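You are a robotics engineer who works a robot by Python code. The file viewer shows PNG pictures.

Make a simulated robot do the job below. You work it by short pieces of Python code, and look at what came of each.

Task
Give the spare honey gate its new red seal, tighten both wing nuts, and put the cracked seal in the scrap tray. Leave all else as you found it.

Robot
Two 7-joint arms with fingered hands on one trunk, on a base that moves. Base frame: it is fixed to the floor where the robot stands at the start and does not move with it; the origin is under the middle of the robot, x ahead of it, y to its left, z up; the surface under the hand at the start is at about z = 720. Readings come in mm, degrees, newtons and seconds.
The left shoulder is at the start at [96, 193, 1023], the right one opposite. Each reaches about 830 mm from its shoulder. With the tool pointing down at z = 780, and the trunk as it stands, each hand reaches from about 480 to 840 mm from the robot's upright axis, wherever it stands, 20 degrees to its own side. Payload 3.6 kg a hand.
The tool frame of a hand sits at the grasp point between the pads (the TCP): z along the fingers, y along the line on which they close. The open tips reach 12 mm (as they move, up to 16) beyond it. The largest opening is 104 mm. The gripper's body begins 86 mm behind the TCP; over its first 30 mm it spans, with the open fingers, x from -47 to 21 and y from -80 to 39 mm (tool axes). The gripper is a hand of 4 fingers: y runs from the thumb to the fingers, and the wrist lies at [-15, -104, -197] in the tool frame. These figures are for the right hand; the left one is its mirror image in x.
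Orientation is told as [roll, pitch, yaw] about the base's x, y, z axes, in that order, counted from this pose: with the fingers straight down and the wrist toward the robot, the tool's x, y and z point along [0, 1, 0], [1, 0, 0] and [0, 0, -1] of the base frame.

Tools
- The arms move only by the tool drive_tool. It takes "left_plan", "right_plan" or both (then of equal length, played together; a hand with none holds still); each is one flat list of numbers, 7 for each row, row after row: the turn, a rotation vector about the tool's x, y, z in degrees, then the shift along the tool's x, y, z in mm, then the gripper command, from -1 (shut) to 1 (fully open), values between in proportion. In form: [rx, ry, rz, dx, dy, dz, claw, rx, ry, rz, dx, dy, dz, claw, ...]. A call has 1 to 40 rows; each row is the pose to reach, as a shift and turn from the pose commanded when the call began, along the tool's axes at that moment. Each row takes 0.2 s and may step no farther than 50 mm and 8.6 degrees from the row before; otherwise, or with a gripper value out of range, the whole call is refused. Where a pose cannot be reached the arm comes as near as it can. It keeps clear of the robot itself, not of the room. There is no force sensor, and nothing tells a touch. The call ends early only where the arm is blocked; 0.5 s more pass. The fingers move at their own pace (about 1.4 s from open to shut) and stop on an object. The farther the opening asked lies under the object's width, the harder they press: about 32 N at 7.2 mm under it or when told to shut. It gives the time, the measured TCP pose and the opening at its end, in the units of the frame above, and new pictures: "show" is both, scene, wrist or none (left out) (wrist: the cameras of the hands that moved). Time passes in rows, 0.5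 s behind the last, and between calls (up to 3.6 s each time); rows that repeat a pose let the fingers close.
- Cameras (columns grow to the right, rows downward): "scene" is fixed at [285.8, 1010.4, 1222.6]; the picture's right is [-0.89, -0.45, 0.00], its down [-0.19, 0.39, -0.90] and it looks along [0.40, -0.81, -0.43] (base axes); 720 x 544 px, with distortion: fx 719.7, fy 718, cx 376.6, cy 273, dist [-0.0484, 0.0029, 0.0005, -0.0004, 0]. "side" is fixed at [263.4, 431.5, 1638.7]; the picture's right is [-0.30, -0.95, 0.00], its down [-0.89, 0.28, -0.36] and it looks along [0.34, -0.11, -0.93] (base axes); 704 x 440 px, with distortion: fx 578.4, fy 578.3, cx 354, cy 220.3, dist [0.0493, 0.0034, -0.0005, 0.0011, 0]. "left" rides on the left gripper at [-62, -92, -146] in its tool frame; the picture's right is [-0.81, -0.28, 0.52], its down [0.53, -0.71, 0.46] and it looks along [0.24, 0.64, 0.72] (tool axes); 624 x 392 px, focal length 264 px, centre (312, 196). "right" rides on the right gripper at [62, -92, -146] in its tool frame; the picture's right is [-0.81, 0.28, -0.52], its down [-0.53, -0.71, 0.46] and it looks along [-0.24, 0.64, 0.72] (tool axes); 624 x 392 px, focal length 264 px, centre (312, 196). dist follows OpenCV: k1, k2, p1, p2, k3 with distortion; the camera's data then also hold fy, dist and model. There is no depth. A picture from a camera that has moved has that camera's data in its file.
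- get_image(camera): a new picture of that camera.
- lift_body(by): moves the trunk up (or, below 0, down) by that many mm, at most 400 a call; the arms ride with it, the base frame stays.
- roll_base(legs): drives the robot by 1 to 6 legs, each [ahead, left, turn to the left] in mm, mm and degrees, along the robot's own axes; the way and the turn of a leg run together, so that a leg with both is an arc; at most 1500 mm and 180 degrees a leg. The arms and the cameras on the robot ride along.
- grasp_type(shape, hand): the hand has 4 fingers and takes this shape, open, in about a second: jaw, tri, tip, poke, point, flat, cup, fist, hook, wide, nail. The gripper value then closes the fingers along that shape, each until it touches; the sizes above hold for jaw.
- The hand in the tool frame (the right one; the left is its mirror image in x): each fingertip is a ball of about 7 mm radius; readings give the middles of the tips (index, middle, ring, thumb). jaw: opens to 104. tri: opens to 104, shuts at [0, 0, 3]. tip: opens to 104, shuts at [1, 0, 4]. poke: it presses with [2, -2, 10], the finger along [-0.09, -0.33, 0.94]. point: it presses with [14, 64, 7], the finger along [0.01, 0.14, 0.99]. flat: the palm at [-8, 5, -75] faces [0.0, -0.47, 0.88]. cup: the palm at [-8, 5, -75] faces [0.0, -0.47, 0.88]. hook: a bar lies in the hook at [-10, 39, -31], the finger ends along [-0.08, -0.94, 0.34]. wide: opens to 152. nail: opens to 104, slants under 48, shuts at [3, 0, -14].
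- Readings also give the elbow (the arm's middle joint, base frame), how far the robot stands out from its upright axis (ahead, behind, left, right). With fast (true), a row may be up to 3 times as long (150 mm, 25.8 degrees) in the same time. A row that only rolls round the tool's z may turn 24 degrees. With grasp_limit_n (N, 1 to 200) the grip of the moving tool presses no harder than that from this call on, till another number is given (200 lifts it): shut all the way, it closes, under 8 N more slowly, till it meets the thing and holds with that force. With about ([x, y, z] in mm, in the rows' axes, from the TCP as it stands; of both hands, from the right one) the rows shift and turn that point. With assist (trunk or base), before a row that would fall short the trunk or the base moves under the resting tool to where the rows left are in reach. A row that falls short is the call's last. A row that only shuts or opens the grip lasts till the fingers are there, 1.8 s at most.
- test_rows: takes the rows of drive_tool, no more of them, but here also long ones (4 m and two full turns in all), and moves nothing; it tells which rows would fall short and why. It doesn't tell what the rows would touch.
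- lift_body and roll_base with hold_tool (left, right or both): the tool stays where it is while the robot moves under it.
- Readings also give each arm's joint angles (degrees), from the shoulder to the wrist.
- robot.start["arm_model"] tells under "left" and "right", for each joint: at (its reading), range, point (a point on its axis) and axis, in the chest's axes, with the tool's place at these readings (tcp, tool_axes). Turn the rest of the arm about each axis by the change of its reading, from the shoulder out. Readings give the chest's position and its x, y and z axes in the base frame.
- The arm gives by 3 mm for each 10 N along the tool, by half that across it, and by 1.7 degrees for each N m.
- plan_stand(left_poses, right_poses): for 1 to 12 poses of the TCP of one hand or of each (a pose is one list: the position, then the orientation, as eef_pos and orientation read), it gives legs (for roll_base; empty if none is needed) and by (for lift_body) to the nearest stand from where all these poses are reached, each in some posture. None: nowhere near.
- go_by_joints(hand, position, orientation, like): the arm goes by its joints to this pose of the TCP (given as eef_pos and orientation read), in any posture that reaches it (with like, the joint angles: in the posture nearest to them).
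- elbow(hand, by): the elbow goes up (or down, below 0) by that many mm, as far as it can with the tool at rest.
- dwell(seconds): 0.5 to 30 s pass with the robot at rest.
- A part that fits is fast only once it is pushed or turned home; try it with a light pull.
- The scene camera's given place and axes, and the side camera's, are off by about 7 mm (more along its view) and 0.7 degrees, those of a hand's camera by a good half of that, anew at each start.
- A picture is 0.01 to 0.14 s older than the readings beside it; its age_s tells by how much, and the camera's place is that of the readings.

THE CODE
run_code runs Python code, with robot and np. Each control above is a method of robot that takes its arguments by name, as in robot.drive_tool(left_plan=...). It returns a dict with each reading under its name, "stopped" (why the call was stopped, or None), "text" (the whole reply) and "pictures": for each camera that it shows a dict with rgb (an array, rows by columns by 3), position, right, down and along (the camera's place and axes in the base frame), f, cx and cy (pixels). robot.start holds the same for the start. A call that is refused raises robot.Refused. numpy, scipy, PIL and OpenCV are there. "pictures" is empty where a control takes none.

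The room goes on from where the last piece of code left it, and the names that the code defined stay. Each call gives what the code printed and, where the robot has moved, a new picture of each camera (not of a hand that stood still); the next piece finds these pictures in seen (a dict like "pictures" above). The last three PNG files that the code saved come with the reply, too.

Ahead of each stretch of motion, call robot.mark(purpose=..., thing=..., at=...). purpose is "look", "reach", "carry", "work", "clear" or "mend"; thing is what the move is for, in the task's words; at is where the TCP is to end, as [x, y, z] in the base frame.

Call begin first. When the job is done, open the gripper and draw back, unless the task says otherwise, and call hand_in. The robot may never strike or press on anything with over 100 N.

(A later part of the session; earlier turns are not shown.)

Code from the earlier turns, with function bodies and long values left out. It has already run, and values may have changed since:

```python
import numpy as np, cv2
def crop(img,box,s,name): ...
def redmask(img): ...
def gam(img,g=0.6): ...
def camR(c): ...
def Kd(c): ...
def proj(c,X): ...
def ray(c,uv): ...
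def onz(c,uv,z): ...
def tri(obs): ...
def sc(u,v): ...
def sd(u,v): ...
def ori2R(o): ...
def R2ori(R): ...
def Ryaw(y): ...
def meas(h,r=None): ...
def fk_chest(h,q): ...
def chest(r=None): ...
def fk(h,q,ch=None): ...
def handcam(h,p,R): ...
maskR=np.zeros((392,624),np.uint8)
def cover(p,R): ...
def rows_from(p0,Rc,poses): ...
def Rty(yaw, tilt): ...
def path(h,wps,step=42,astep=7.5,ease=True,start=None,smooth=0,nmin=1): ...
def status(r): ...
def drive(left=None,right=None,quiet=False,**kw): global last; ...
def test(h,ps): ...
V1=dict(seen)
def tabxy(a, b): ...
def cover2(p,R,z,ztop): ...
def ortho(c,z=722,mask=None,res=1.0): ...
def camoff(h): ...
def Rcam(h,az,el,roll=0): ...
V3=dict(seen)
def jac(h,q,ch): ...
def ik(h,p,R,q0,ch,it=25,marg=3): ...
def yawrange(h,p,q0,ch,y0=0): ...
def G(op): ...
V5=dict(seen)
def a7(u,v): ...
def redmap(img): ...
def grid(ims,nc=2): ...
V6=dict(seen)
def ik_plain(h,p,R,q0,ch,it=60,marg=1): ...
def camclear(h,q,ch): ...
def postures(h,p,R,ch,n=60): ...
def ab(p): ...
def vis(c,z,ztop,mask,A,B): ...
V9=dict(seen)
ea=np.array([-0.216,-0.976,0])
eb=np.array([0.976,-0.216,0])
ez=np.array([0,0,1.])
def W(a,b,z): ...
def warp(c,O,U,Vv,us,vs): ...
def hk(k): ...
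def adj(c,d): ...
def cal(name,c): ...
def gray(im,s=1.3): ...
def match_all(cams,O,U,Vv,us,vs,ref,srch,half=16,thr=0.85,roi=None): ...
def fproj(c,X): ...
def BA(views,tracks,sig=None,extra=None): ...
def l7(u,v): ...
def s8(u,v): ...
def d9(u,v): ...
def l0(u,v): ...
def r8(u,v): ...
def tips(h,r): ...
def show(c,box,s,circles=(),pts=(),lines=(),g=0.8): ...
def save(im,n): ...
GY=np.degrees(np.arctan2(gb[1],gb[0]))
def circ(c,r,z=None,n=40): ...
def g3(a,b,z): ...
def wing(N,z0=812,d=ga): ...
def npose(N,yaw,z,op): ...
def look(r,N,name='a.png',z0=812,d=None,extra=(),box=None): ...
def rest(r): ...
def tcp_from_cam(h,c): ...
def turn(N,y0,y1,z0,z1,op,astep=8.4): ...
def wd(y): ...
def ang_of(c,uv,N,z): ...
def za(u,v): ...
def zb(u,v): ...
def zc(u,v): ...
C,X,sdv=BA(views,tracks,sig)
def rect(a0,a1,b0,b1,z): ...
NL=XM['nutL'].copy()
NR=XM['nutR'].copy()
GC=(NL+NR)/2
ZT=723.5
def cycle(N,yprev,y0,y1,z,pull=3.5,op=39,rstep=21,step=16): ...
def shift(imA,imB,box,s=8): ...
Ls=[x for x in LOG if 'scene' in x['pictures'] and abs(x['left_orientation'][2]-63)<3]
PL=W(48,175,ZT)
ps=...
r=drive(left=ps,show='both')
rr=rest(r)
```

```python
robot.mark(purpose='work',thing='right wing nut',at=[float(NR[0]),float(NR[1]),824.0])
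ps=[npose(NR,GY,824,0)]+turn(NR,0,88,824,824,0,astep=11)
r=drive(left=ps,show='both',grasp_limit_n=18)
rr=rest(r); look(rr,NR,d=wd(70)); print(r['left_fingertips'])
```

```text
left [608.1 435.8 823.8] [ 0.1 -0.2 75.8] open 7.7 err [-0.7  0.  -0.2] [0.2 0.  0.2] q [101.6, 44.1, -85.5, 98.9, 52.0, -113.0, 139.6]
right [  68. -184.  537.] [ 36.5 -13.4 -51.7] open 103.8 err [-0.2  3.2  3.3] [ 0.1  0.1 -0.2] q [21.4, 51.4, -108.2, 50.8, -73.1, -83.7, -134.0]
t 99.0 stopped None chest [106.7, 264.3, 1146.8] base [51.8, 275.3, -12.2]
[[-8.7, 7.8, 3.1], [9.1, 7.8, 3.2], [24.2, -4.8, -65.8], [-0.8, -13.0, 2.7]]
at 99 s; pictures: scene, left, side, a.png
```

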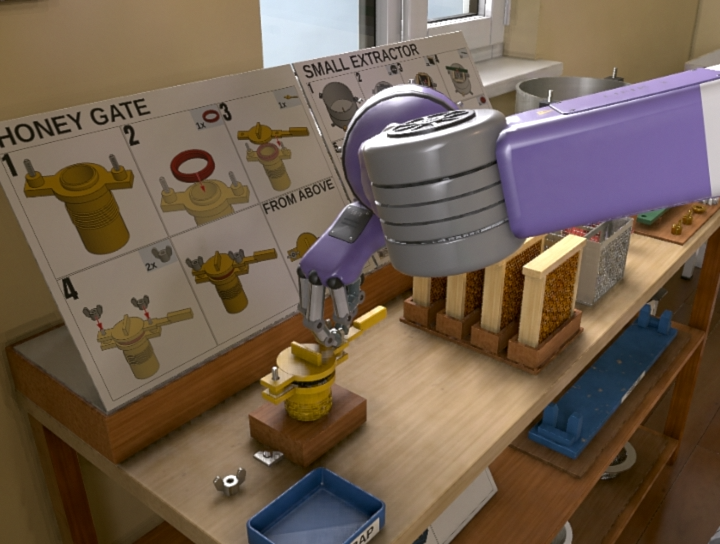

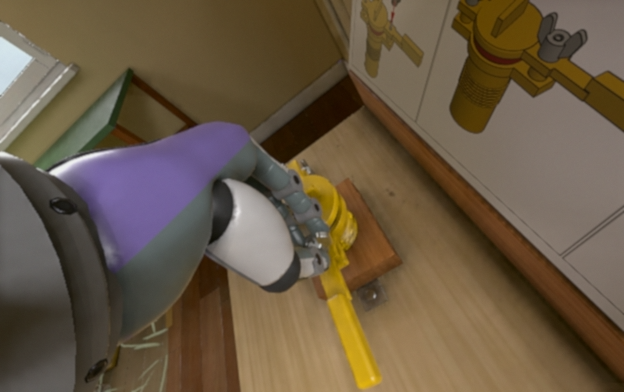

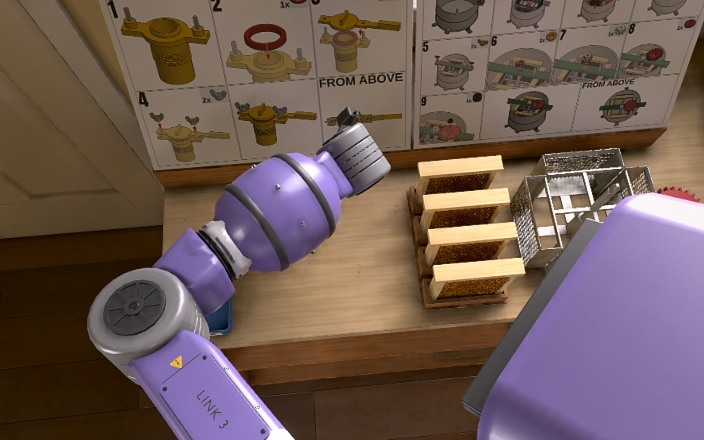

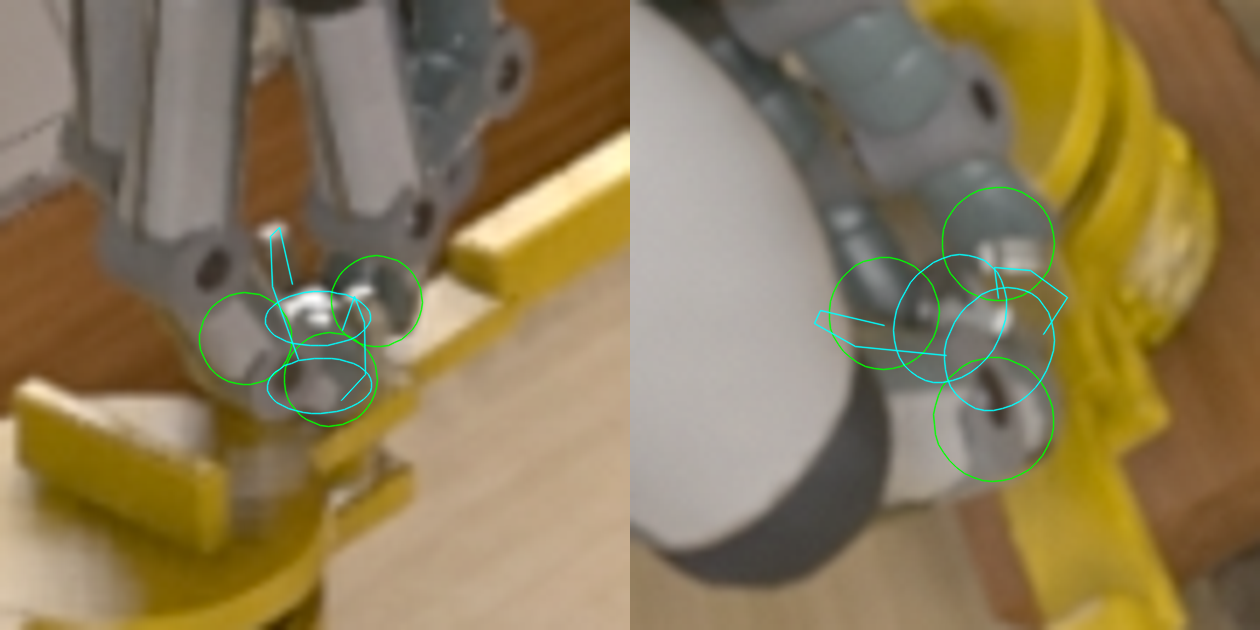

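```python
yp=88
for k,z in enumerate([824.3,824.8,825.3]):
    r=drive(left=cycle(NR,yp,-104,80,z,pull=0,step=17),show='both',grasp_limit_n=12,quiet=True); yp=80
    print(r['time_s'],r['left_eef_pos'],r['left_opening'],r['left_fingertips'],r['stopped'])
    if r['stopped'] or abs(r['left_fingertips'][3][0])>4: break
rr=rest(r); look(rr,NR,d=wd(70),z0=814); status(r)
```

```text
107.0 [609.8, 437.7, 824.3] 3.6 [[-9.7, 7.1, 4.8], [8.5, 8.4, 4.4], [26.4, -3.9, -65.2], [-0.5, -13.3, 3.2]] None
114.5 [609.3, 436.1, 825.1] 4.8 [[-9.0, 8.1, 3.7], [9.4, 8.7, 5.4], [26.4, -3.9, -65.2], [-0.3, -12.3, 3.4]] None
122.2 [609.7, 436.3, 825.3] 5.5 [[-8.6, 6.8, 4.1], [8.4, 8.9, 4.9], [24.7, -5.9, -66.4], [-0.2, -12.6, 3.5]] None
left [609.7 436.3 825.3] [-0.2  0.  67.5] open 5.5 err [0.9 0.5 0. ] [-0.1 -0.2 -0.1] q [101.2, 46.5, -85.2, 103.0, 48.6, -110.3, 133.0]
right [  66.7 -183.6  536.5] [ 36.5 -13.4 -51.7] open 103.8 err [-1.5  3.6  2.8] [ 0.1  0.1 -0.2] q [21.5, 51.5, -108.2, 51.1, -73.1, -83.7, -134.1]
t 122.2 stopped None chest [107.9, 262.4, 1147.1] base [51.8, 275.3, -12.2]
at 122 s; pictures: scene, left, side, a.png
```

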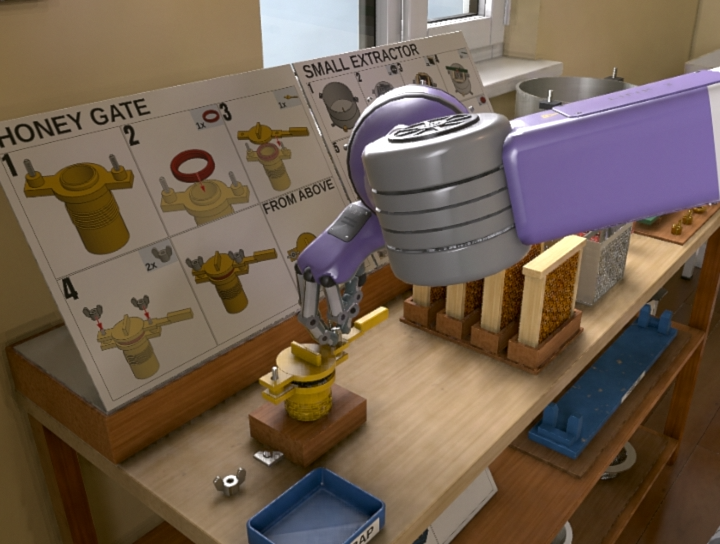

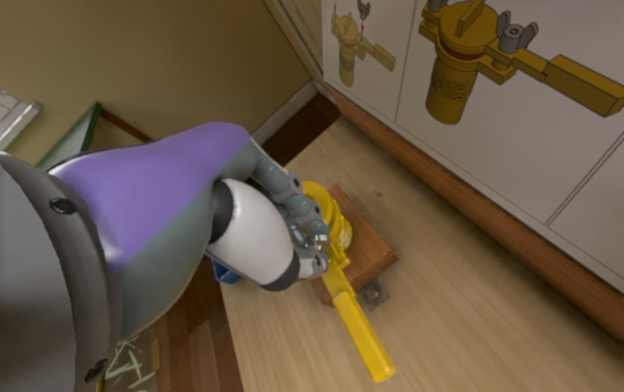

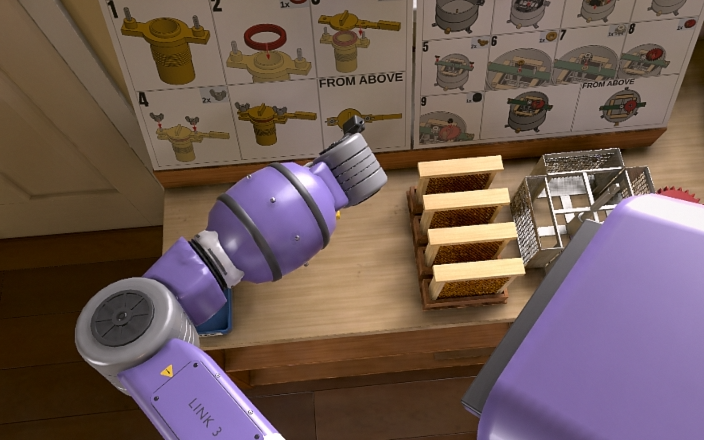

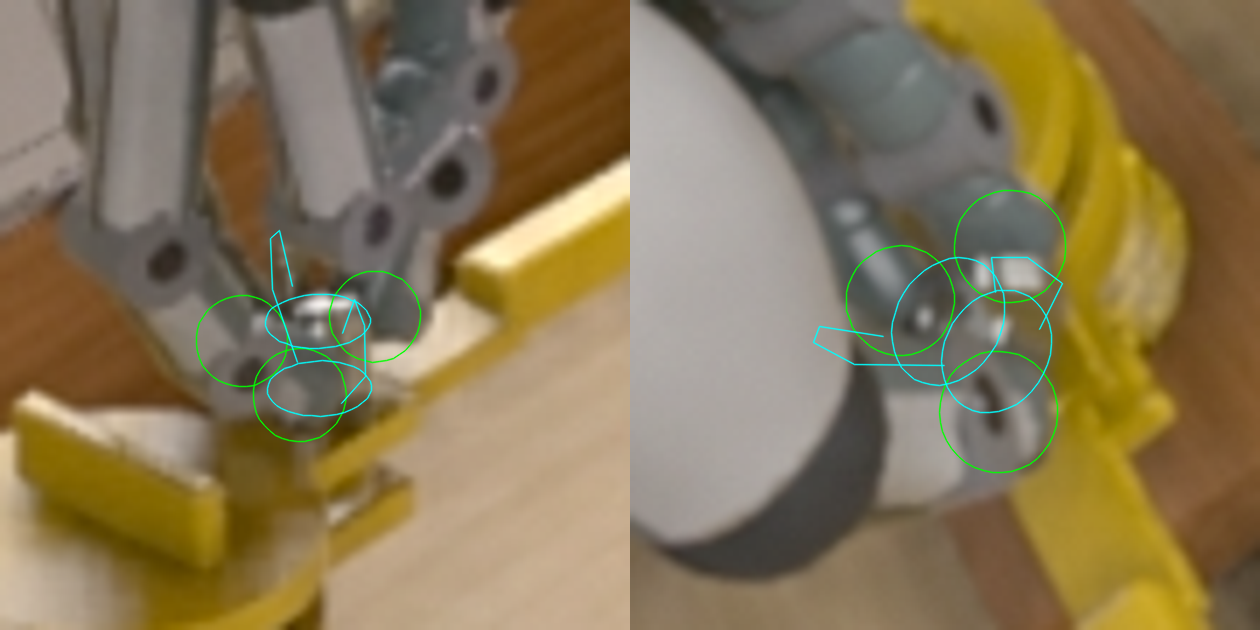

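```python
for k,z in enumerate([825.9,826.5,827.1]):
    r=drive(left=cycle(NR,80,-104,80,z,pull=3.5 if k==2 else 0,step=17),show='both',quiet=True)
    print(r['time_s'],r['left_eef_pos'],r['left_opening'],r['left_fingertips'],r['stopped'])
    if r['stopped'] or abs(r['left_fingertips'][3][0])>4: break
rr=rest(r); look(rr,NR,d=wd(70),z0=816); status(r)
```

```text
129.9 [609.6, 436.5, 826.9] 6.7 [[-9.2, 8.9, 4.4], [7.8, 9.7, 4.0], [24.5, -3.5, -65.9], [-0.2, -12.6, 3.5]] None
137.8 [609.5, 436.6, 827.5] 8.6 [[-9.4, 9.4, 3.3], [9.1, 9.4, 4.1], [24.5, -3.5, -65.9], [-0.2, -12.6, 3.5]] None
145.9 [609.0, 436.7, 831.4] 7.1 [[-8.3, 7.6, 4.5], [7.7, 8.5, 3.4], [24.9, -5.3, -66.7], [-1.3, -13.3, 1.8]] None
left [609.  436.7 831.4] [-0.2 -0.1 67.6] open 7.1 err [0.2 0.9 0.3] [ 0.  -0.2  0. ] q [103.8, 46.7, -87.5, 103.4, 50.6, -110.1, 134.0]
right [  66.7 -183.8  536.7] [ 36.5 -13.4 -51.7] open 103.8 err [-1.5  3.4  3. ] [ 0.1  0.1 -0.2] q [21.6, 51.8, -108.3, 51.5, -73.1, -83.8, -134.2]
t 145.9 stopped None chest [106.7, 263.8, 1146.3] base [51.8, 275.3, -12.2]
at 146 s; pictures: scene, left, side, a.png
```

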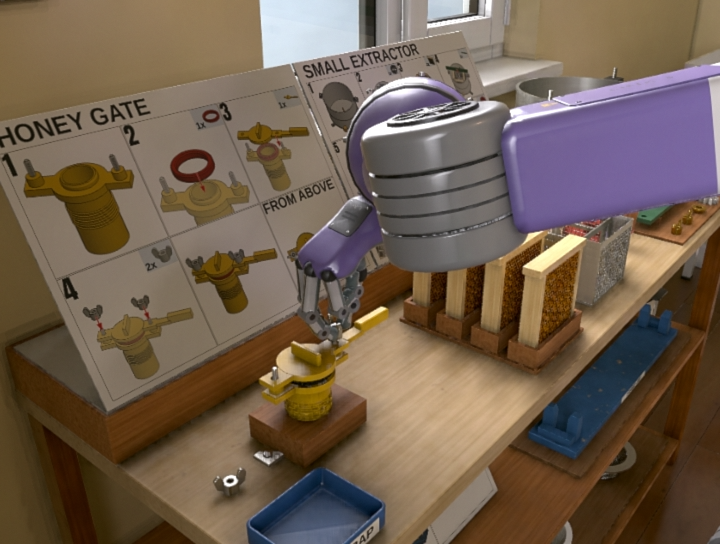

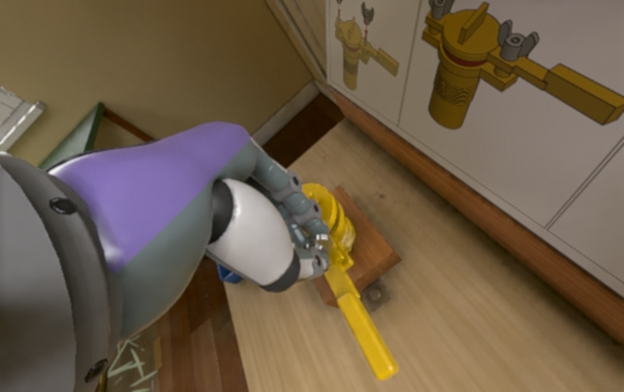

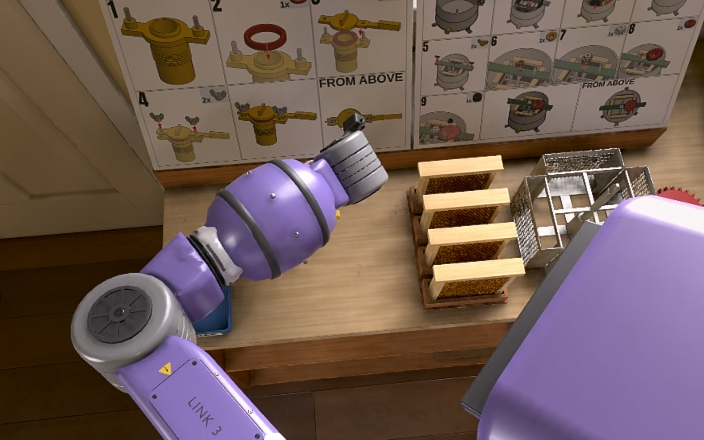

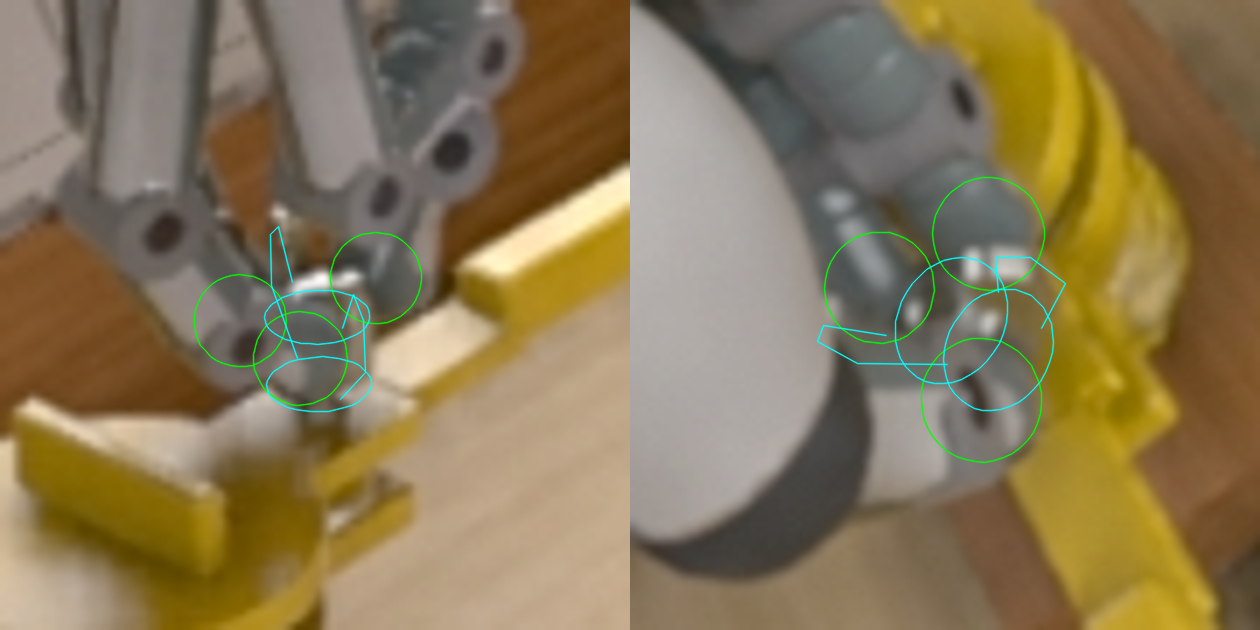

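```python
PR=W(168,72,ZT)
robot.mark(purpose='carry',thing='right wing nut',at=[float(PR[0]),float(PR[1]),735.0])
ps=[npose(NR,GY+80,836,0),npose(NR,GY+80,846,0)]
ps+=path('left',[npose(W(195,130,0),GY+50,856,0),npose(PR,GY+18,815,0),npose(PR,GY,765,0),npose(PR,GY,741,0)],start=ps[-1],step=30,astep=8.2,smooth=0.8)
ps+=[npose(PR,GY,737,0),npose(PR,GY,735,0)]
print(len(ps),test('left',ps))
r=drive(left=ps,show='both')
look(rest(r),PR,d=wd(-10),z0=ZT); print(r['left_fingertips'])
```

```text
16 every row is in reach
left [513.1 499.9 734.5] [  0.1   0.  -12.3] open 7.2 err [ 0.1  0.4 -0.5] [ 0.1 -0.   0.1] q [92.1, 82.2, -105.0, 123.6, 14.9, -41.7, 80.6]
right [  66.6 -183.8  536.6] [ 36.5 -13.4 -51.7] open 103.8 err [-1.6  3.4  2.9] [ 0.1  0.1 -0.2] q [21.4, 51.2, -108.3, 50.4, -73.0, -83.6, -133.8]
t 149.4 stopped None chest [107.1, 264.5, 1149.1] base [51.8, 275.3, -12.2]
[[-8.3, 7.6, 4.5], [7.7, 8.5, 3.4], [26.4, -4.2, -66.6], [-1.3, -13.3, 1.8]]
at 149 s; pictures: scene, left, side, a.png
```

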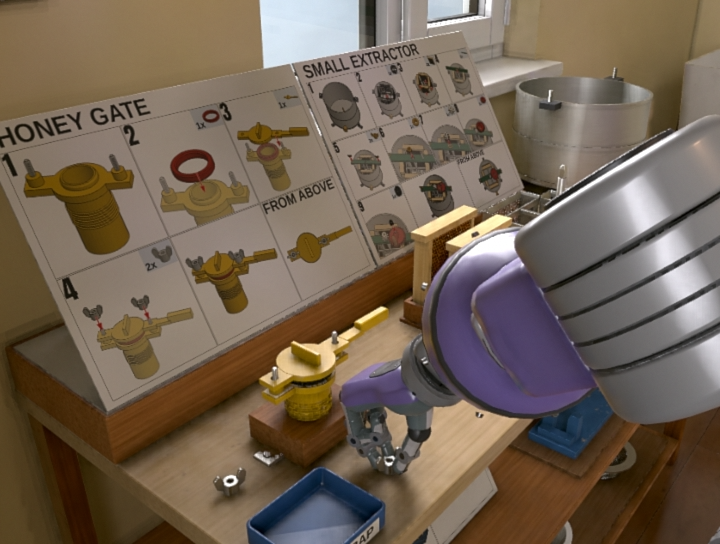

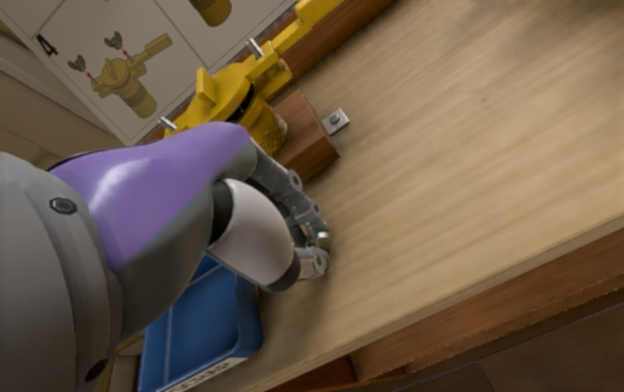

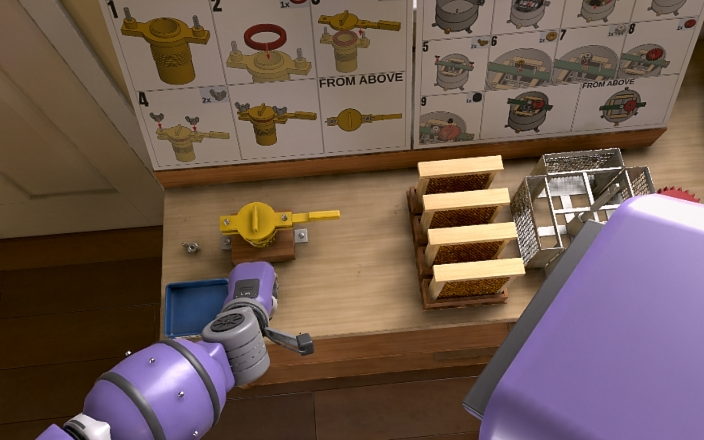

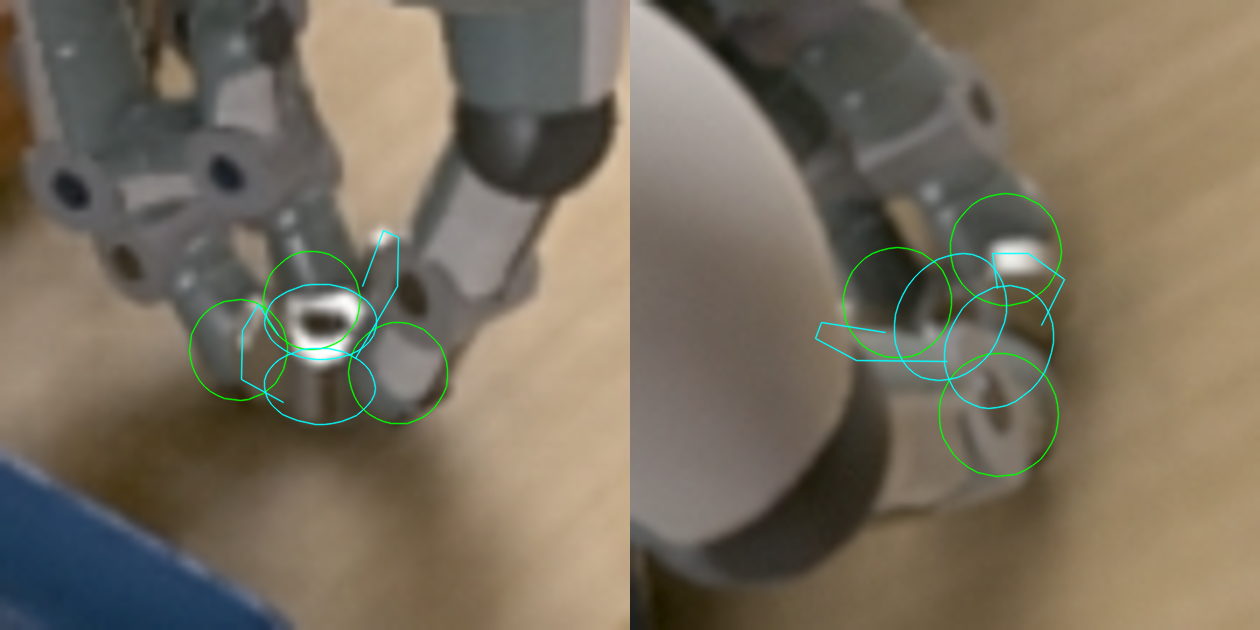

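```python
robot.mark(purpose='clear',thing='right wing nut',at=[float(PR[0]),float(PR[1]),790.0])
r=drive(left=[npose(PR,GY,735,22),npose(PR,GY,735,34)],quiet=True)
RIB=np.array([618.2,478.4,0])
robot.mark(purpose='reach',thing='gate plate',at=[618.2,478.4,822.5])
ps=path('left',[npose(PR,GY-5,785,34),npose(PR+15*eb,GY-35,858,32),npose(RIB,GY-90,862,28),npose(RIB,GY-90,822.5,28)],step=36,astep=8.2,smooth=0.7)
print(len(ps),test('left',ps))
r=drive(left=ps,show='both')
def plate_lines(c,z,ang=0):
    da=wd(ang); db=np.cross(ez,da)
    def q(a,b,dz): return np.array([c[0],c[1],z+dz])+a*da+b*db
    return [circ(c,30.5,z),[q(a,b,13.3) for a,b in [(-2.5,-20),(2.5,-20),(2.5,20),(-2.5,20),(-2.5,-20)]],[q(a,b,0) for a,b in [(-54,-10),(54,-10),(54,10),(-54,10),(-54,-10)]],circ(q(-44,0,0),3.5),circ(q(44,0,0),3.5),[q(80,0,8),q(127,0,8)]]
def look2(r,c0,ln,hw=(75,85),name='a.png',keys=('scene','left'),tp=True):
    tl=tips('left',r)[[0,1,3]] if tp else []; ims=[]
    for k,w in zip(keys,hw):
        c=cal(k,r['pictures'][k]); u,v=proj(c,c0)[0].round().astype(int)
        ims.append(show(c,(u-w,v-w,u+w,v+w),350/w,[(t,6) for t in tl],lines=ln))
    save(grid(ims),name)
look2(rest(r),GC,plate_lines(GC,812))
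```

```text
15 every row is in reach
left [618.4 478.6 822.7] [   0.     0.2 -102.5] open 28.4 err [0.2 0.2 0.2] [ 0.2 -0.  -0.1] q [106.6, 60.4, -90.6, 71.7, 125.6, -72.0, -89.8]
right [  66.6 -183.7  536.6] [ 36.5 -13.4 -51.7] open 103.8 err [-1.6  3.5  2.9] [ 0.1  0.1 -0.2] q [21.6, 51.8, -108.3, 51.5, -73.1, -83.8, -134.3]
t 154.5 stopped None chest [106.5, 262.6, 1145.6] base [51.8, 275.3, -12.2]
at 155 s; pictures: scene, left, side, a.png
```

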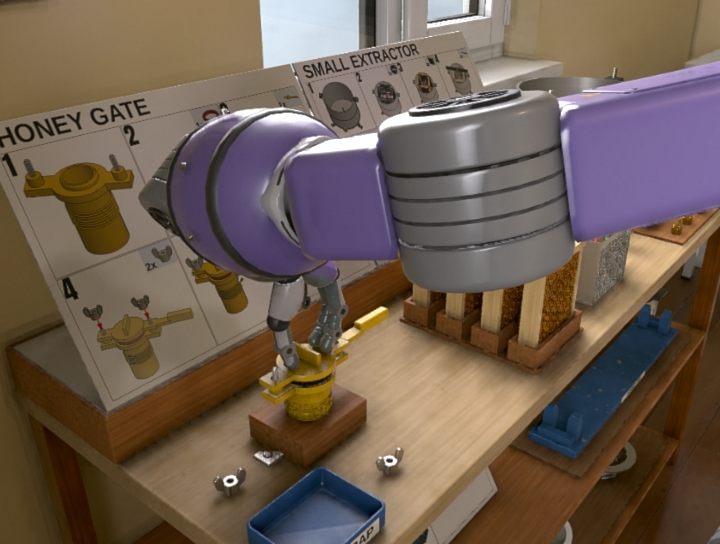

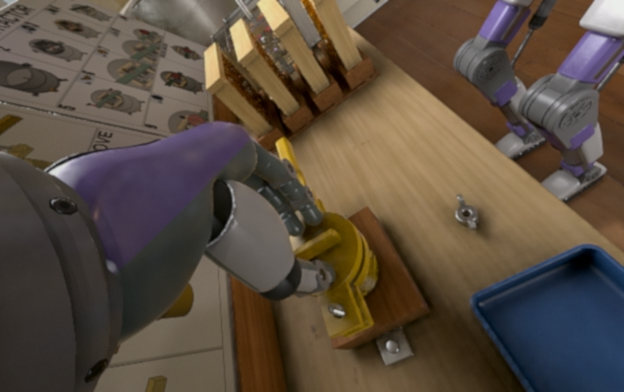

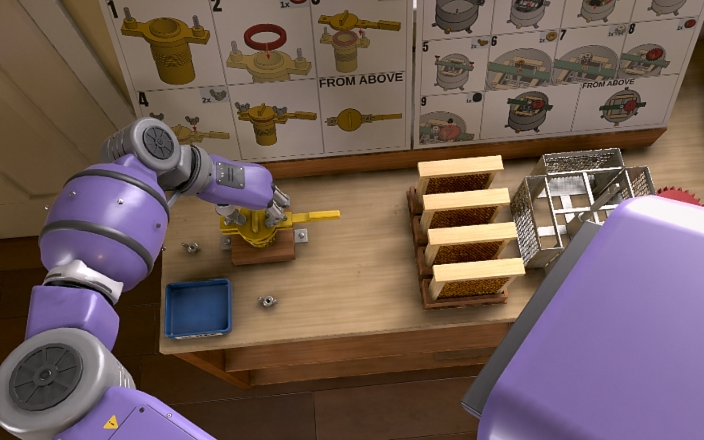

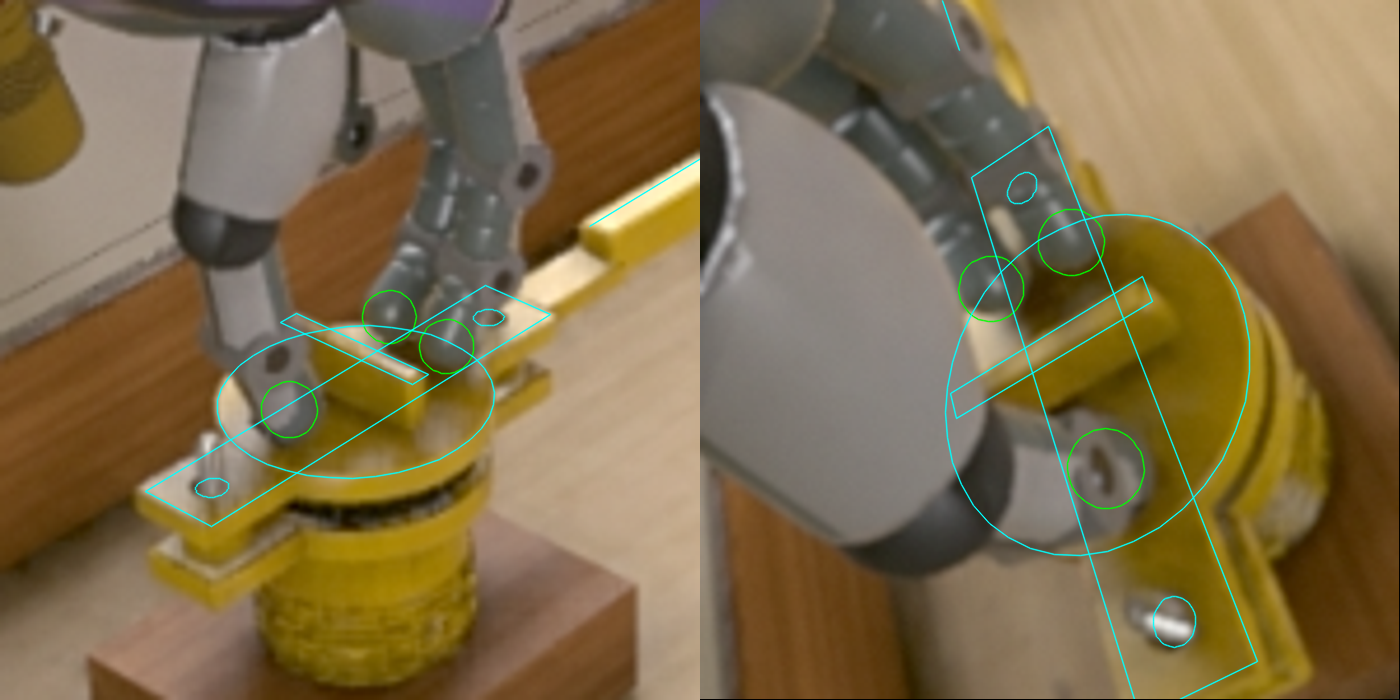

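```python
robot.mark(purpose='carry',thing='gate plate',at=[618.2,478.4,852.0])
ps=[npose(RIB,GY-90,822.5,0)]+[npose(RIB,GY-90,822.5+d,0) for d in (2,5,9,13,18,24,30)]
r=drive(left=ps,show='both',grasp_limit_n=20)
rr=rest(r); look2(rr,GC+[0,0,20],plate_lines(GC,842)); print(r['left_fingertips'])
```

```text
left [619.1 478.1 852.2] [   0.1    0.3 -102.4] open 1.7 err [ 0.9 -0.3 -0.3] [ 0.3 -0.2  0. ] q [109.1, 61.9, -89.1, 74.2, 124.6, -74.5, -86.4]
right [  66.7 -183.8  536.6] [ 36.5 -13.4 -51.7] open 103.8 err [-1.5  3.4  2.9] [ 0.1  0.1 -0.2] q [21.6, 51.8, -108.3, 51.5, -73.1, -83.8, -134.2]
t 156.8 stopped None chest [106.7, 262.6, 1145.6] base [51.8, 275.3, -12.2]
[[-9.4, 6.6, 4.0], [13.5, 6.3, 3.0], [25.1, -6.0, -64.5], [0.9, -8.5, 2.4]]
at 157 s; pictures: scene, left, side, a.png
```

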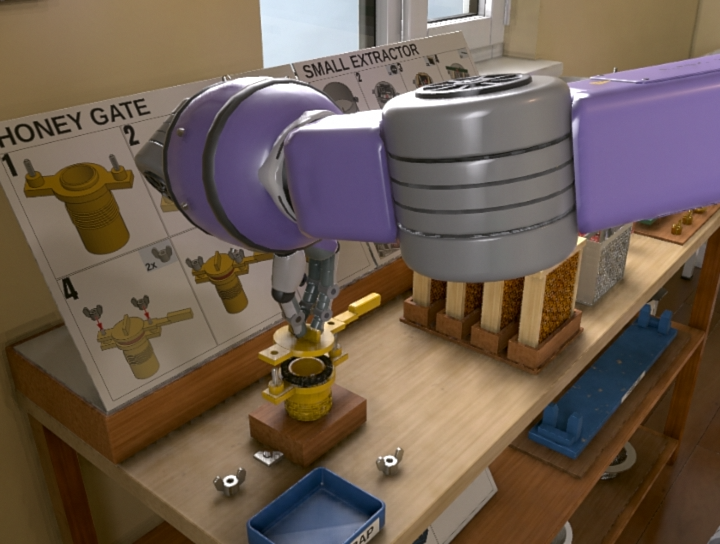

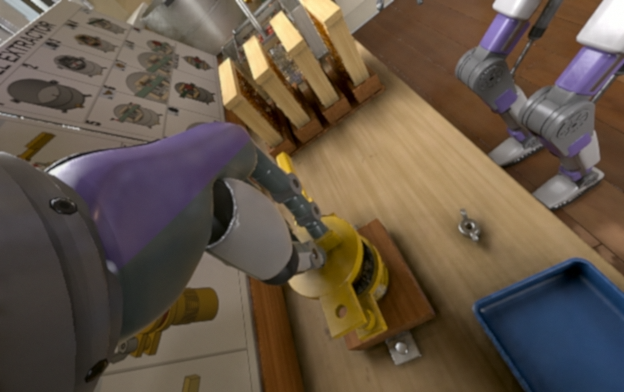

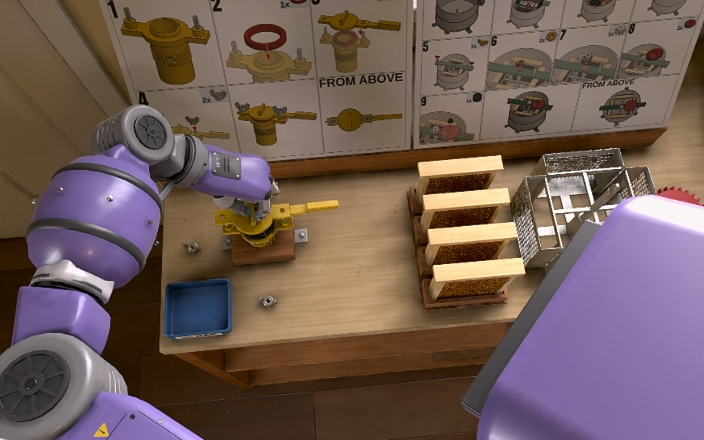

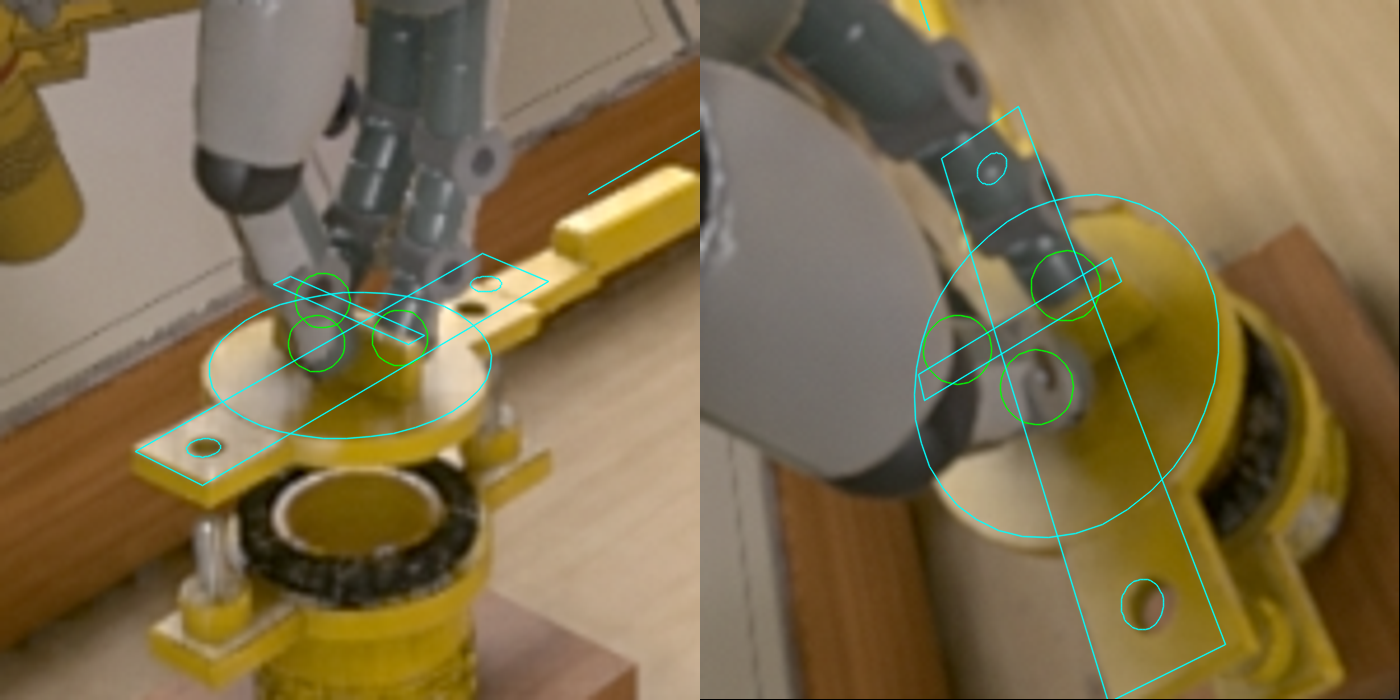

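```python
PP=W(275,80,ZT)
robot.mark(purpose='carry',thing='gate plate',at=[float(PP[0]),float(PP[1]),741.5])
ps=path('left',[npose(W(235,112,0),GY-76,856,0),npose(PP,GY-62,815,0),npose(PP,GY-62,762,0)],step=24,astep=5,smooth=1)
ps+=[npose(PP,GY-62,z,0) for z in (754,748,744,741.5)]
print(len(ps),test('left',ps))
r=drive(left=ps,show='both')
rr=rest(r); look2(rr,PP+[0,0,6],plate_lines(PP,ZT+6,28)); print(r['left_fingertips'])
```

```text
15 every row is in reach
left [497.9 392.7 743.1] [  0.1  -0.3 -74.4] open 0.8 err [ 0.2 -0.6  1.6] [-0.3 -0.2  0. ] q [99.0, 71.0, -103.9, 113.3, 86.4, -26.9, -27.4]
right [  66.5 -183.6  536.5] [ 36.5 -13.4 -51.7] open 103.8 err [-1.7  3.6  2.8] [ 0.1  0.1 -0.2] q [21.5, 51.5, -108.3, 51.0, -73.1, -83.8, -134.1]
t 160.3 stopped None chest [106.3, 263.8, 1146.2] base [51.8, 275.3, -12.2]
[[-6.3, 6.7, 4.1], [10.6, 6.0, 3.9], [25.1, -3.8, -65.1], [1.9, -9.3, 1.7]]
at 160 s; pictures: scene, left, side, a.png
```

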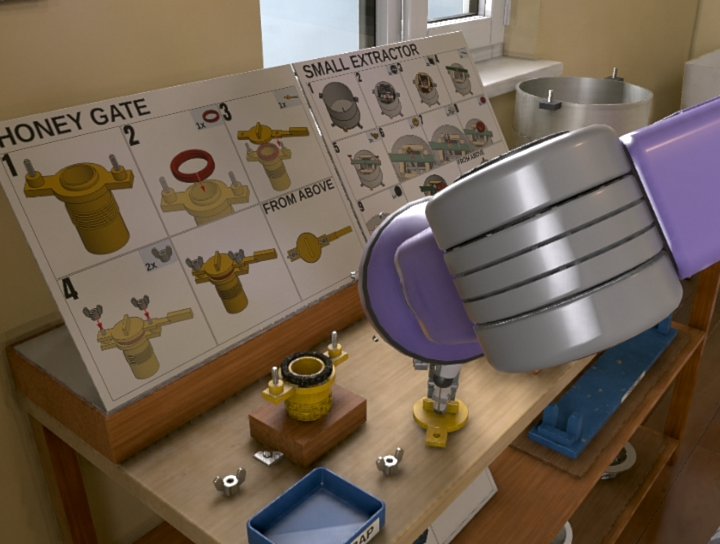

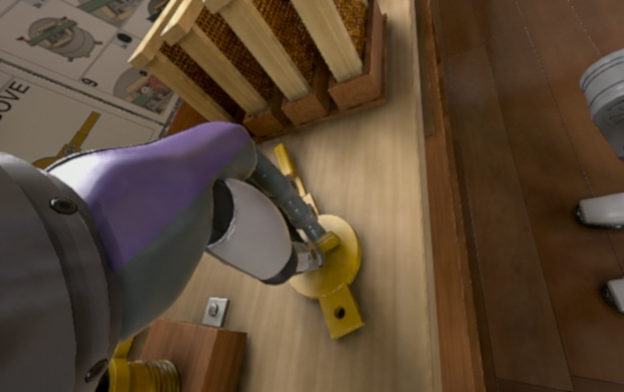

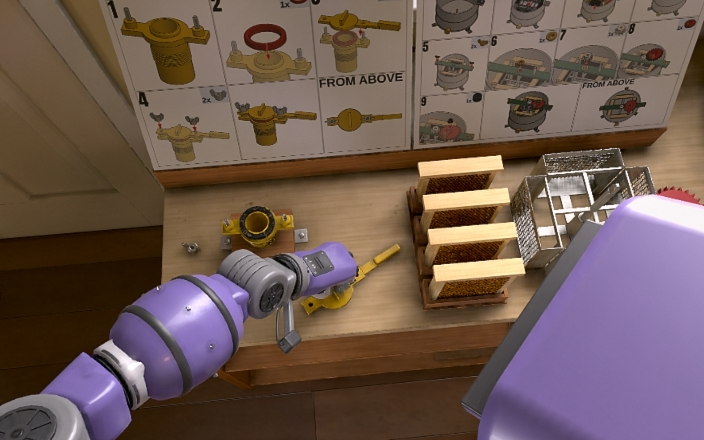

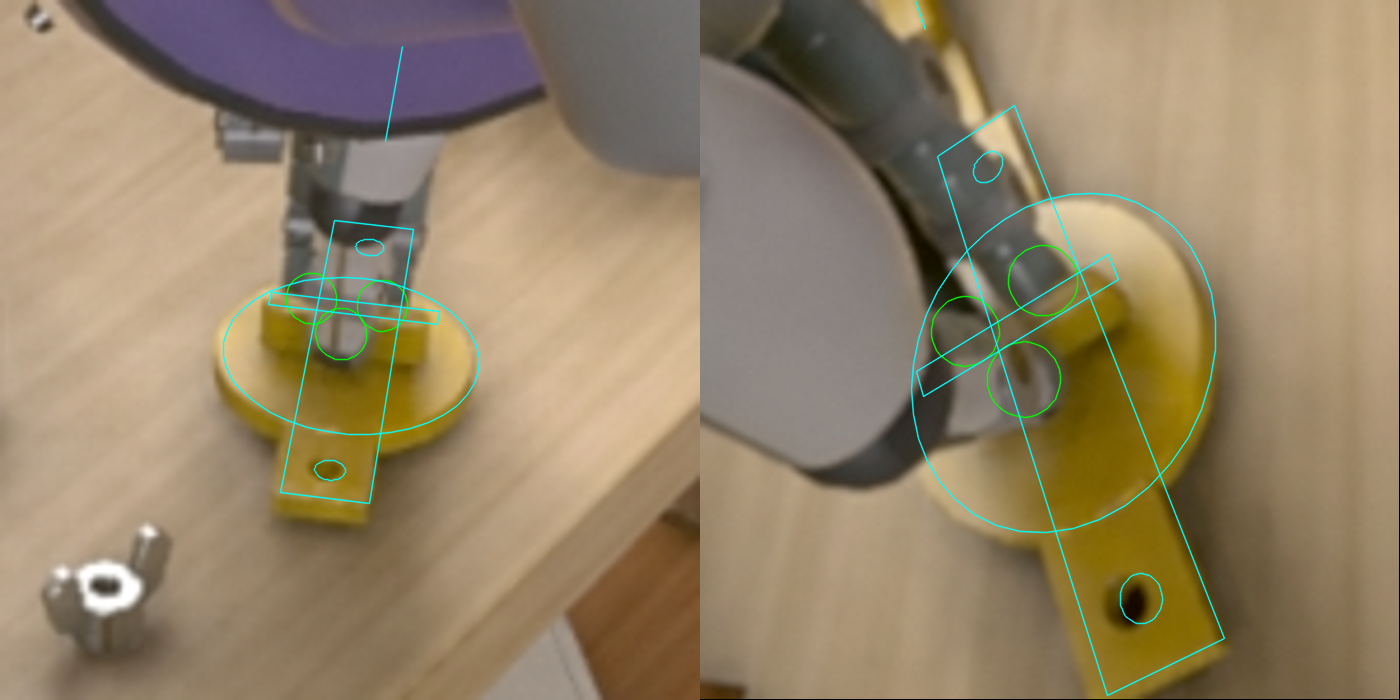

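```python
V11=dict(seen)
ln=[circ(GC,26,806),circ(GC,26,798),circ(GC,18.5,806),circ(GC,15.5,804)]+[circ(N,3,824) for N in (NL,NR)]
sA=cal('scene',V11['scene']); sA['rgb']=np.mean([robot.get_image(camera='scene')['pictures']['scene']['rgb'].astype(float) for i in range(6)],0).astype(np.uint8)
sB=cal('side',V11['side']); sB['rgb']=np.mean([robot.get_image(camera='side')['pictures']['side']['rgb'].astype(float) for i in range(6)],0).astype(np.uint8)
save(grid([show(sA,(260,320,355,410),8,g=0.6),show(sA,(260,320,355,410),8,lines=ln,g=0.6),show(sB,(215,195,305,255),8.4,g=0.6),show(sB,(215,195,305,255),8.4,lines=ln,g=0.6)]),'a.png')
```

```text
at 160 s; pictures: a.png
```

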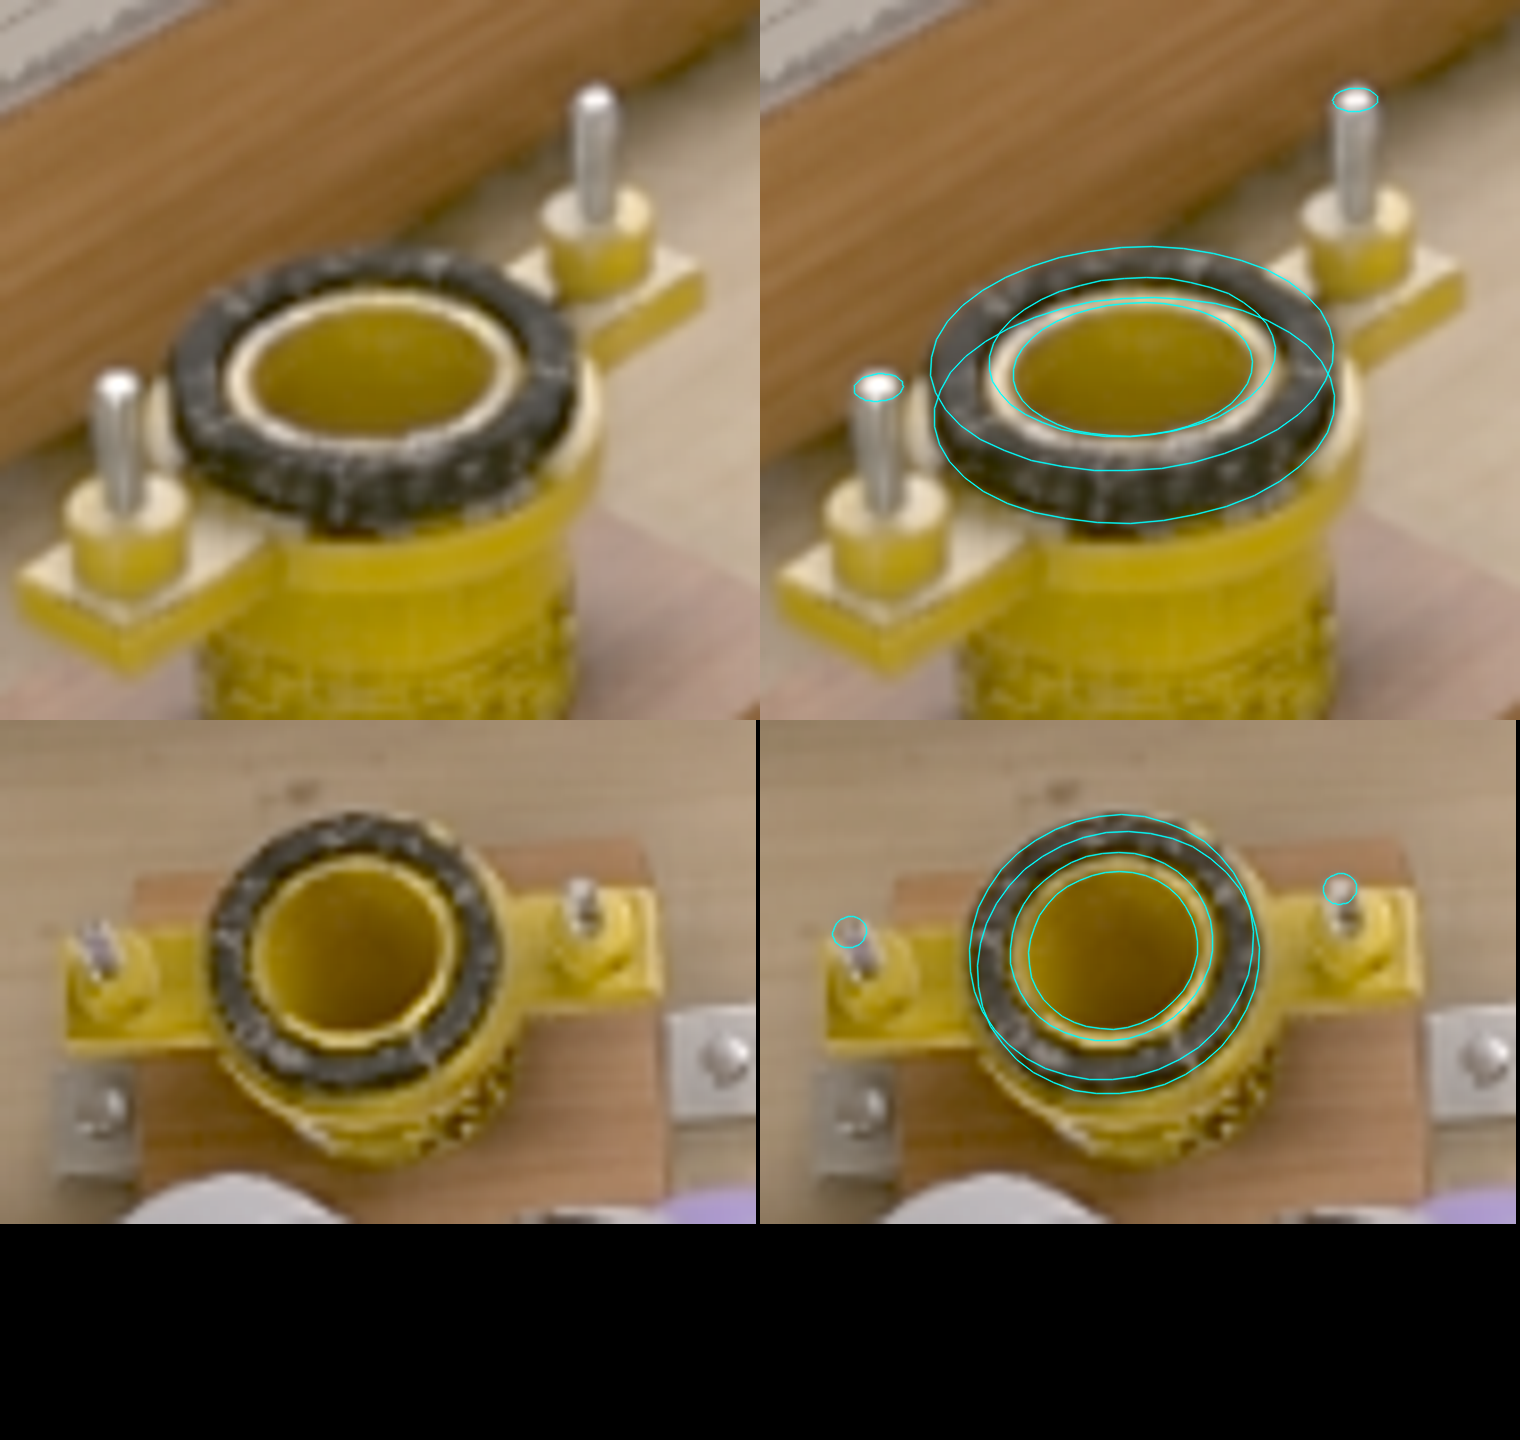

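```python
cS=C['scene']
for nm,uv,z in [('nut1',(676.5,231),733),('nut2',(687,221),733),('collar',(699,209),731),('pinion',(707.5,198),738),('knob',(719,188),738),('boardFL',(682,244),727),('benchend',(665,174),723),('edge',(719,211),723)]:
    print(nm,ab(onz(cS,uv,z)))
def ortho2(c,mask=None):
    im,mx,my=warp(c,W(0,0,724),ea,eb,np.arange(820,1400,0.7),np.arange(520,-60,-0.7))
    if mask is not None: im[cv2.remap(mask,mx,my,cv2.INTER_NEAREST)>0]=0
    return gam(im,0.7)
save(grid([ortho2(cal('scene',V3['scene'])),ortho2(cal('right',V1['right']),maskR),ortho2(cal('right',V6['right']),maskR),ortho2(cal('right',V5['right']),maskR)]),'a.png')
crop(gam(V9['right']['rgb'],0.6),(320,80,460,180),8,'b.png')
```

```text
nut1 [954.4  43.6 733. ]
nut2 [1014.2   44.   733. ]
collar [1096.6   46.8  731. ]
pinion [1149.5   47.5  738. ]
knob [1225.9   46.7  738. ]
boardFL [917.8  21.1 727. ]
benchend [1289.1  176.3  723. ]
edge [1133.6   18.2  723. ]
at 160 s; pictures: a.png, b.png
```

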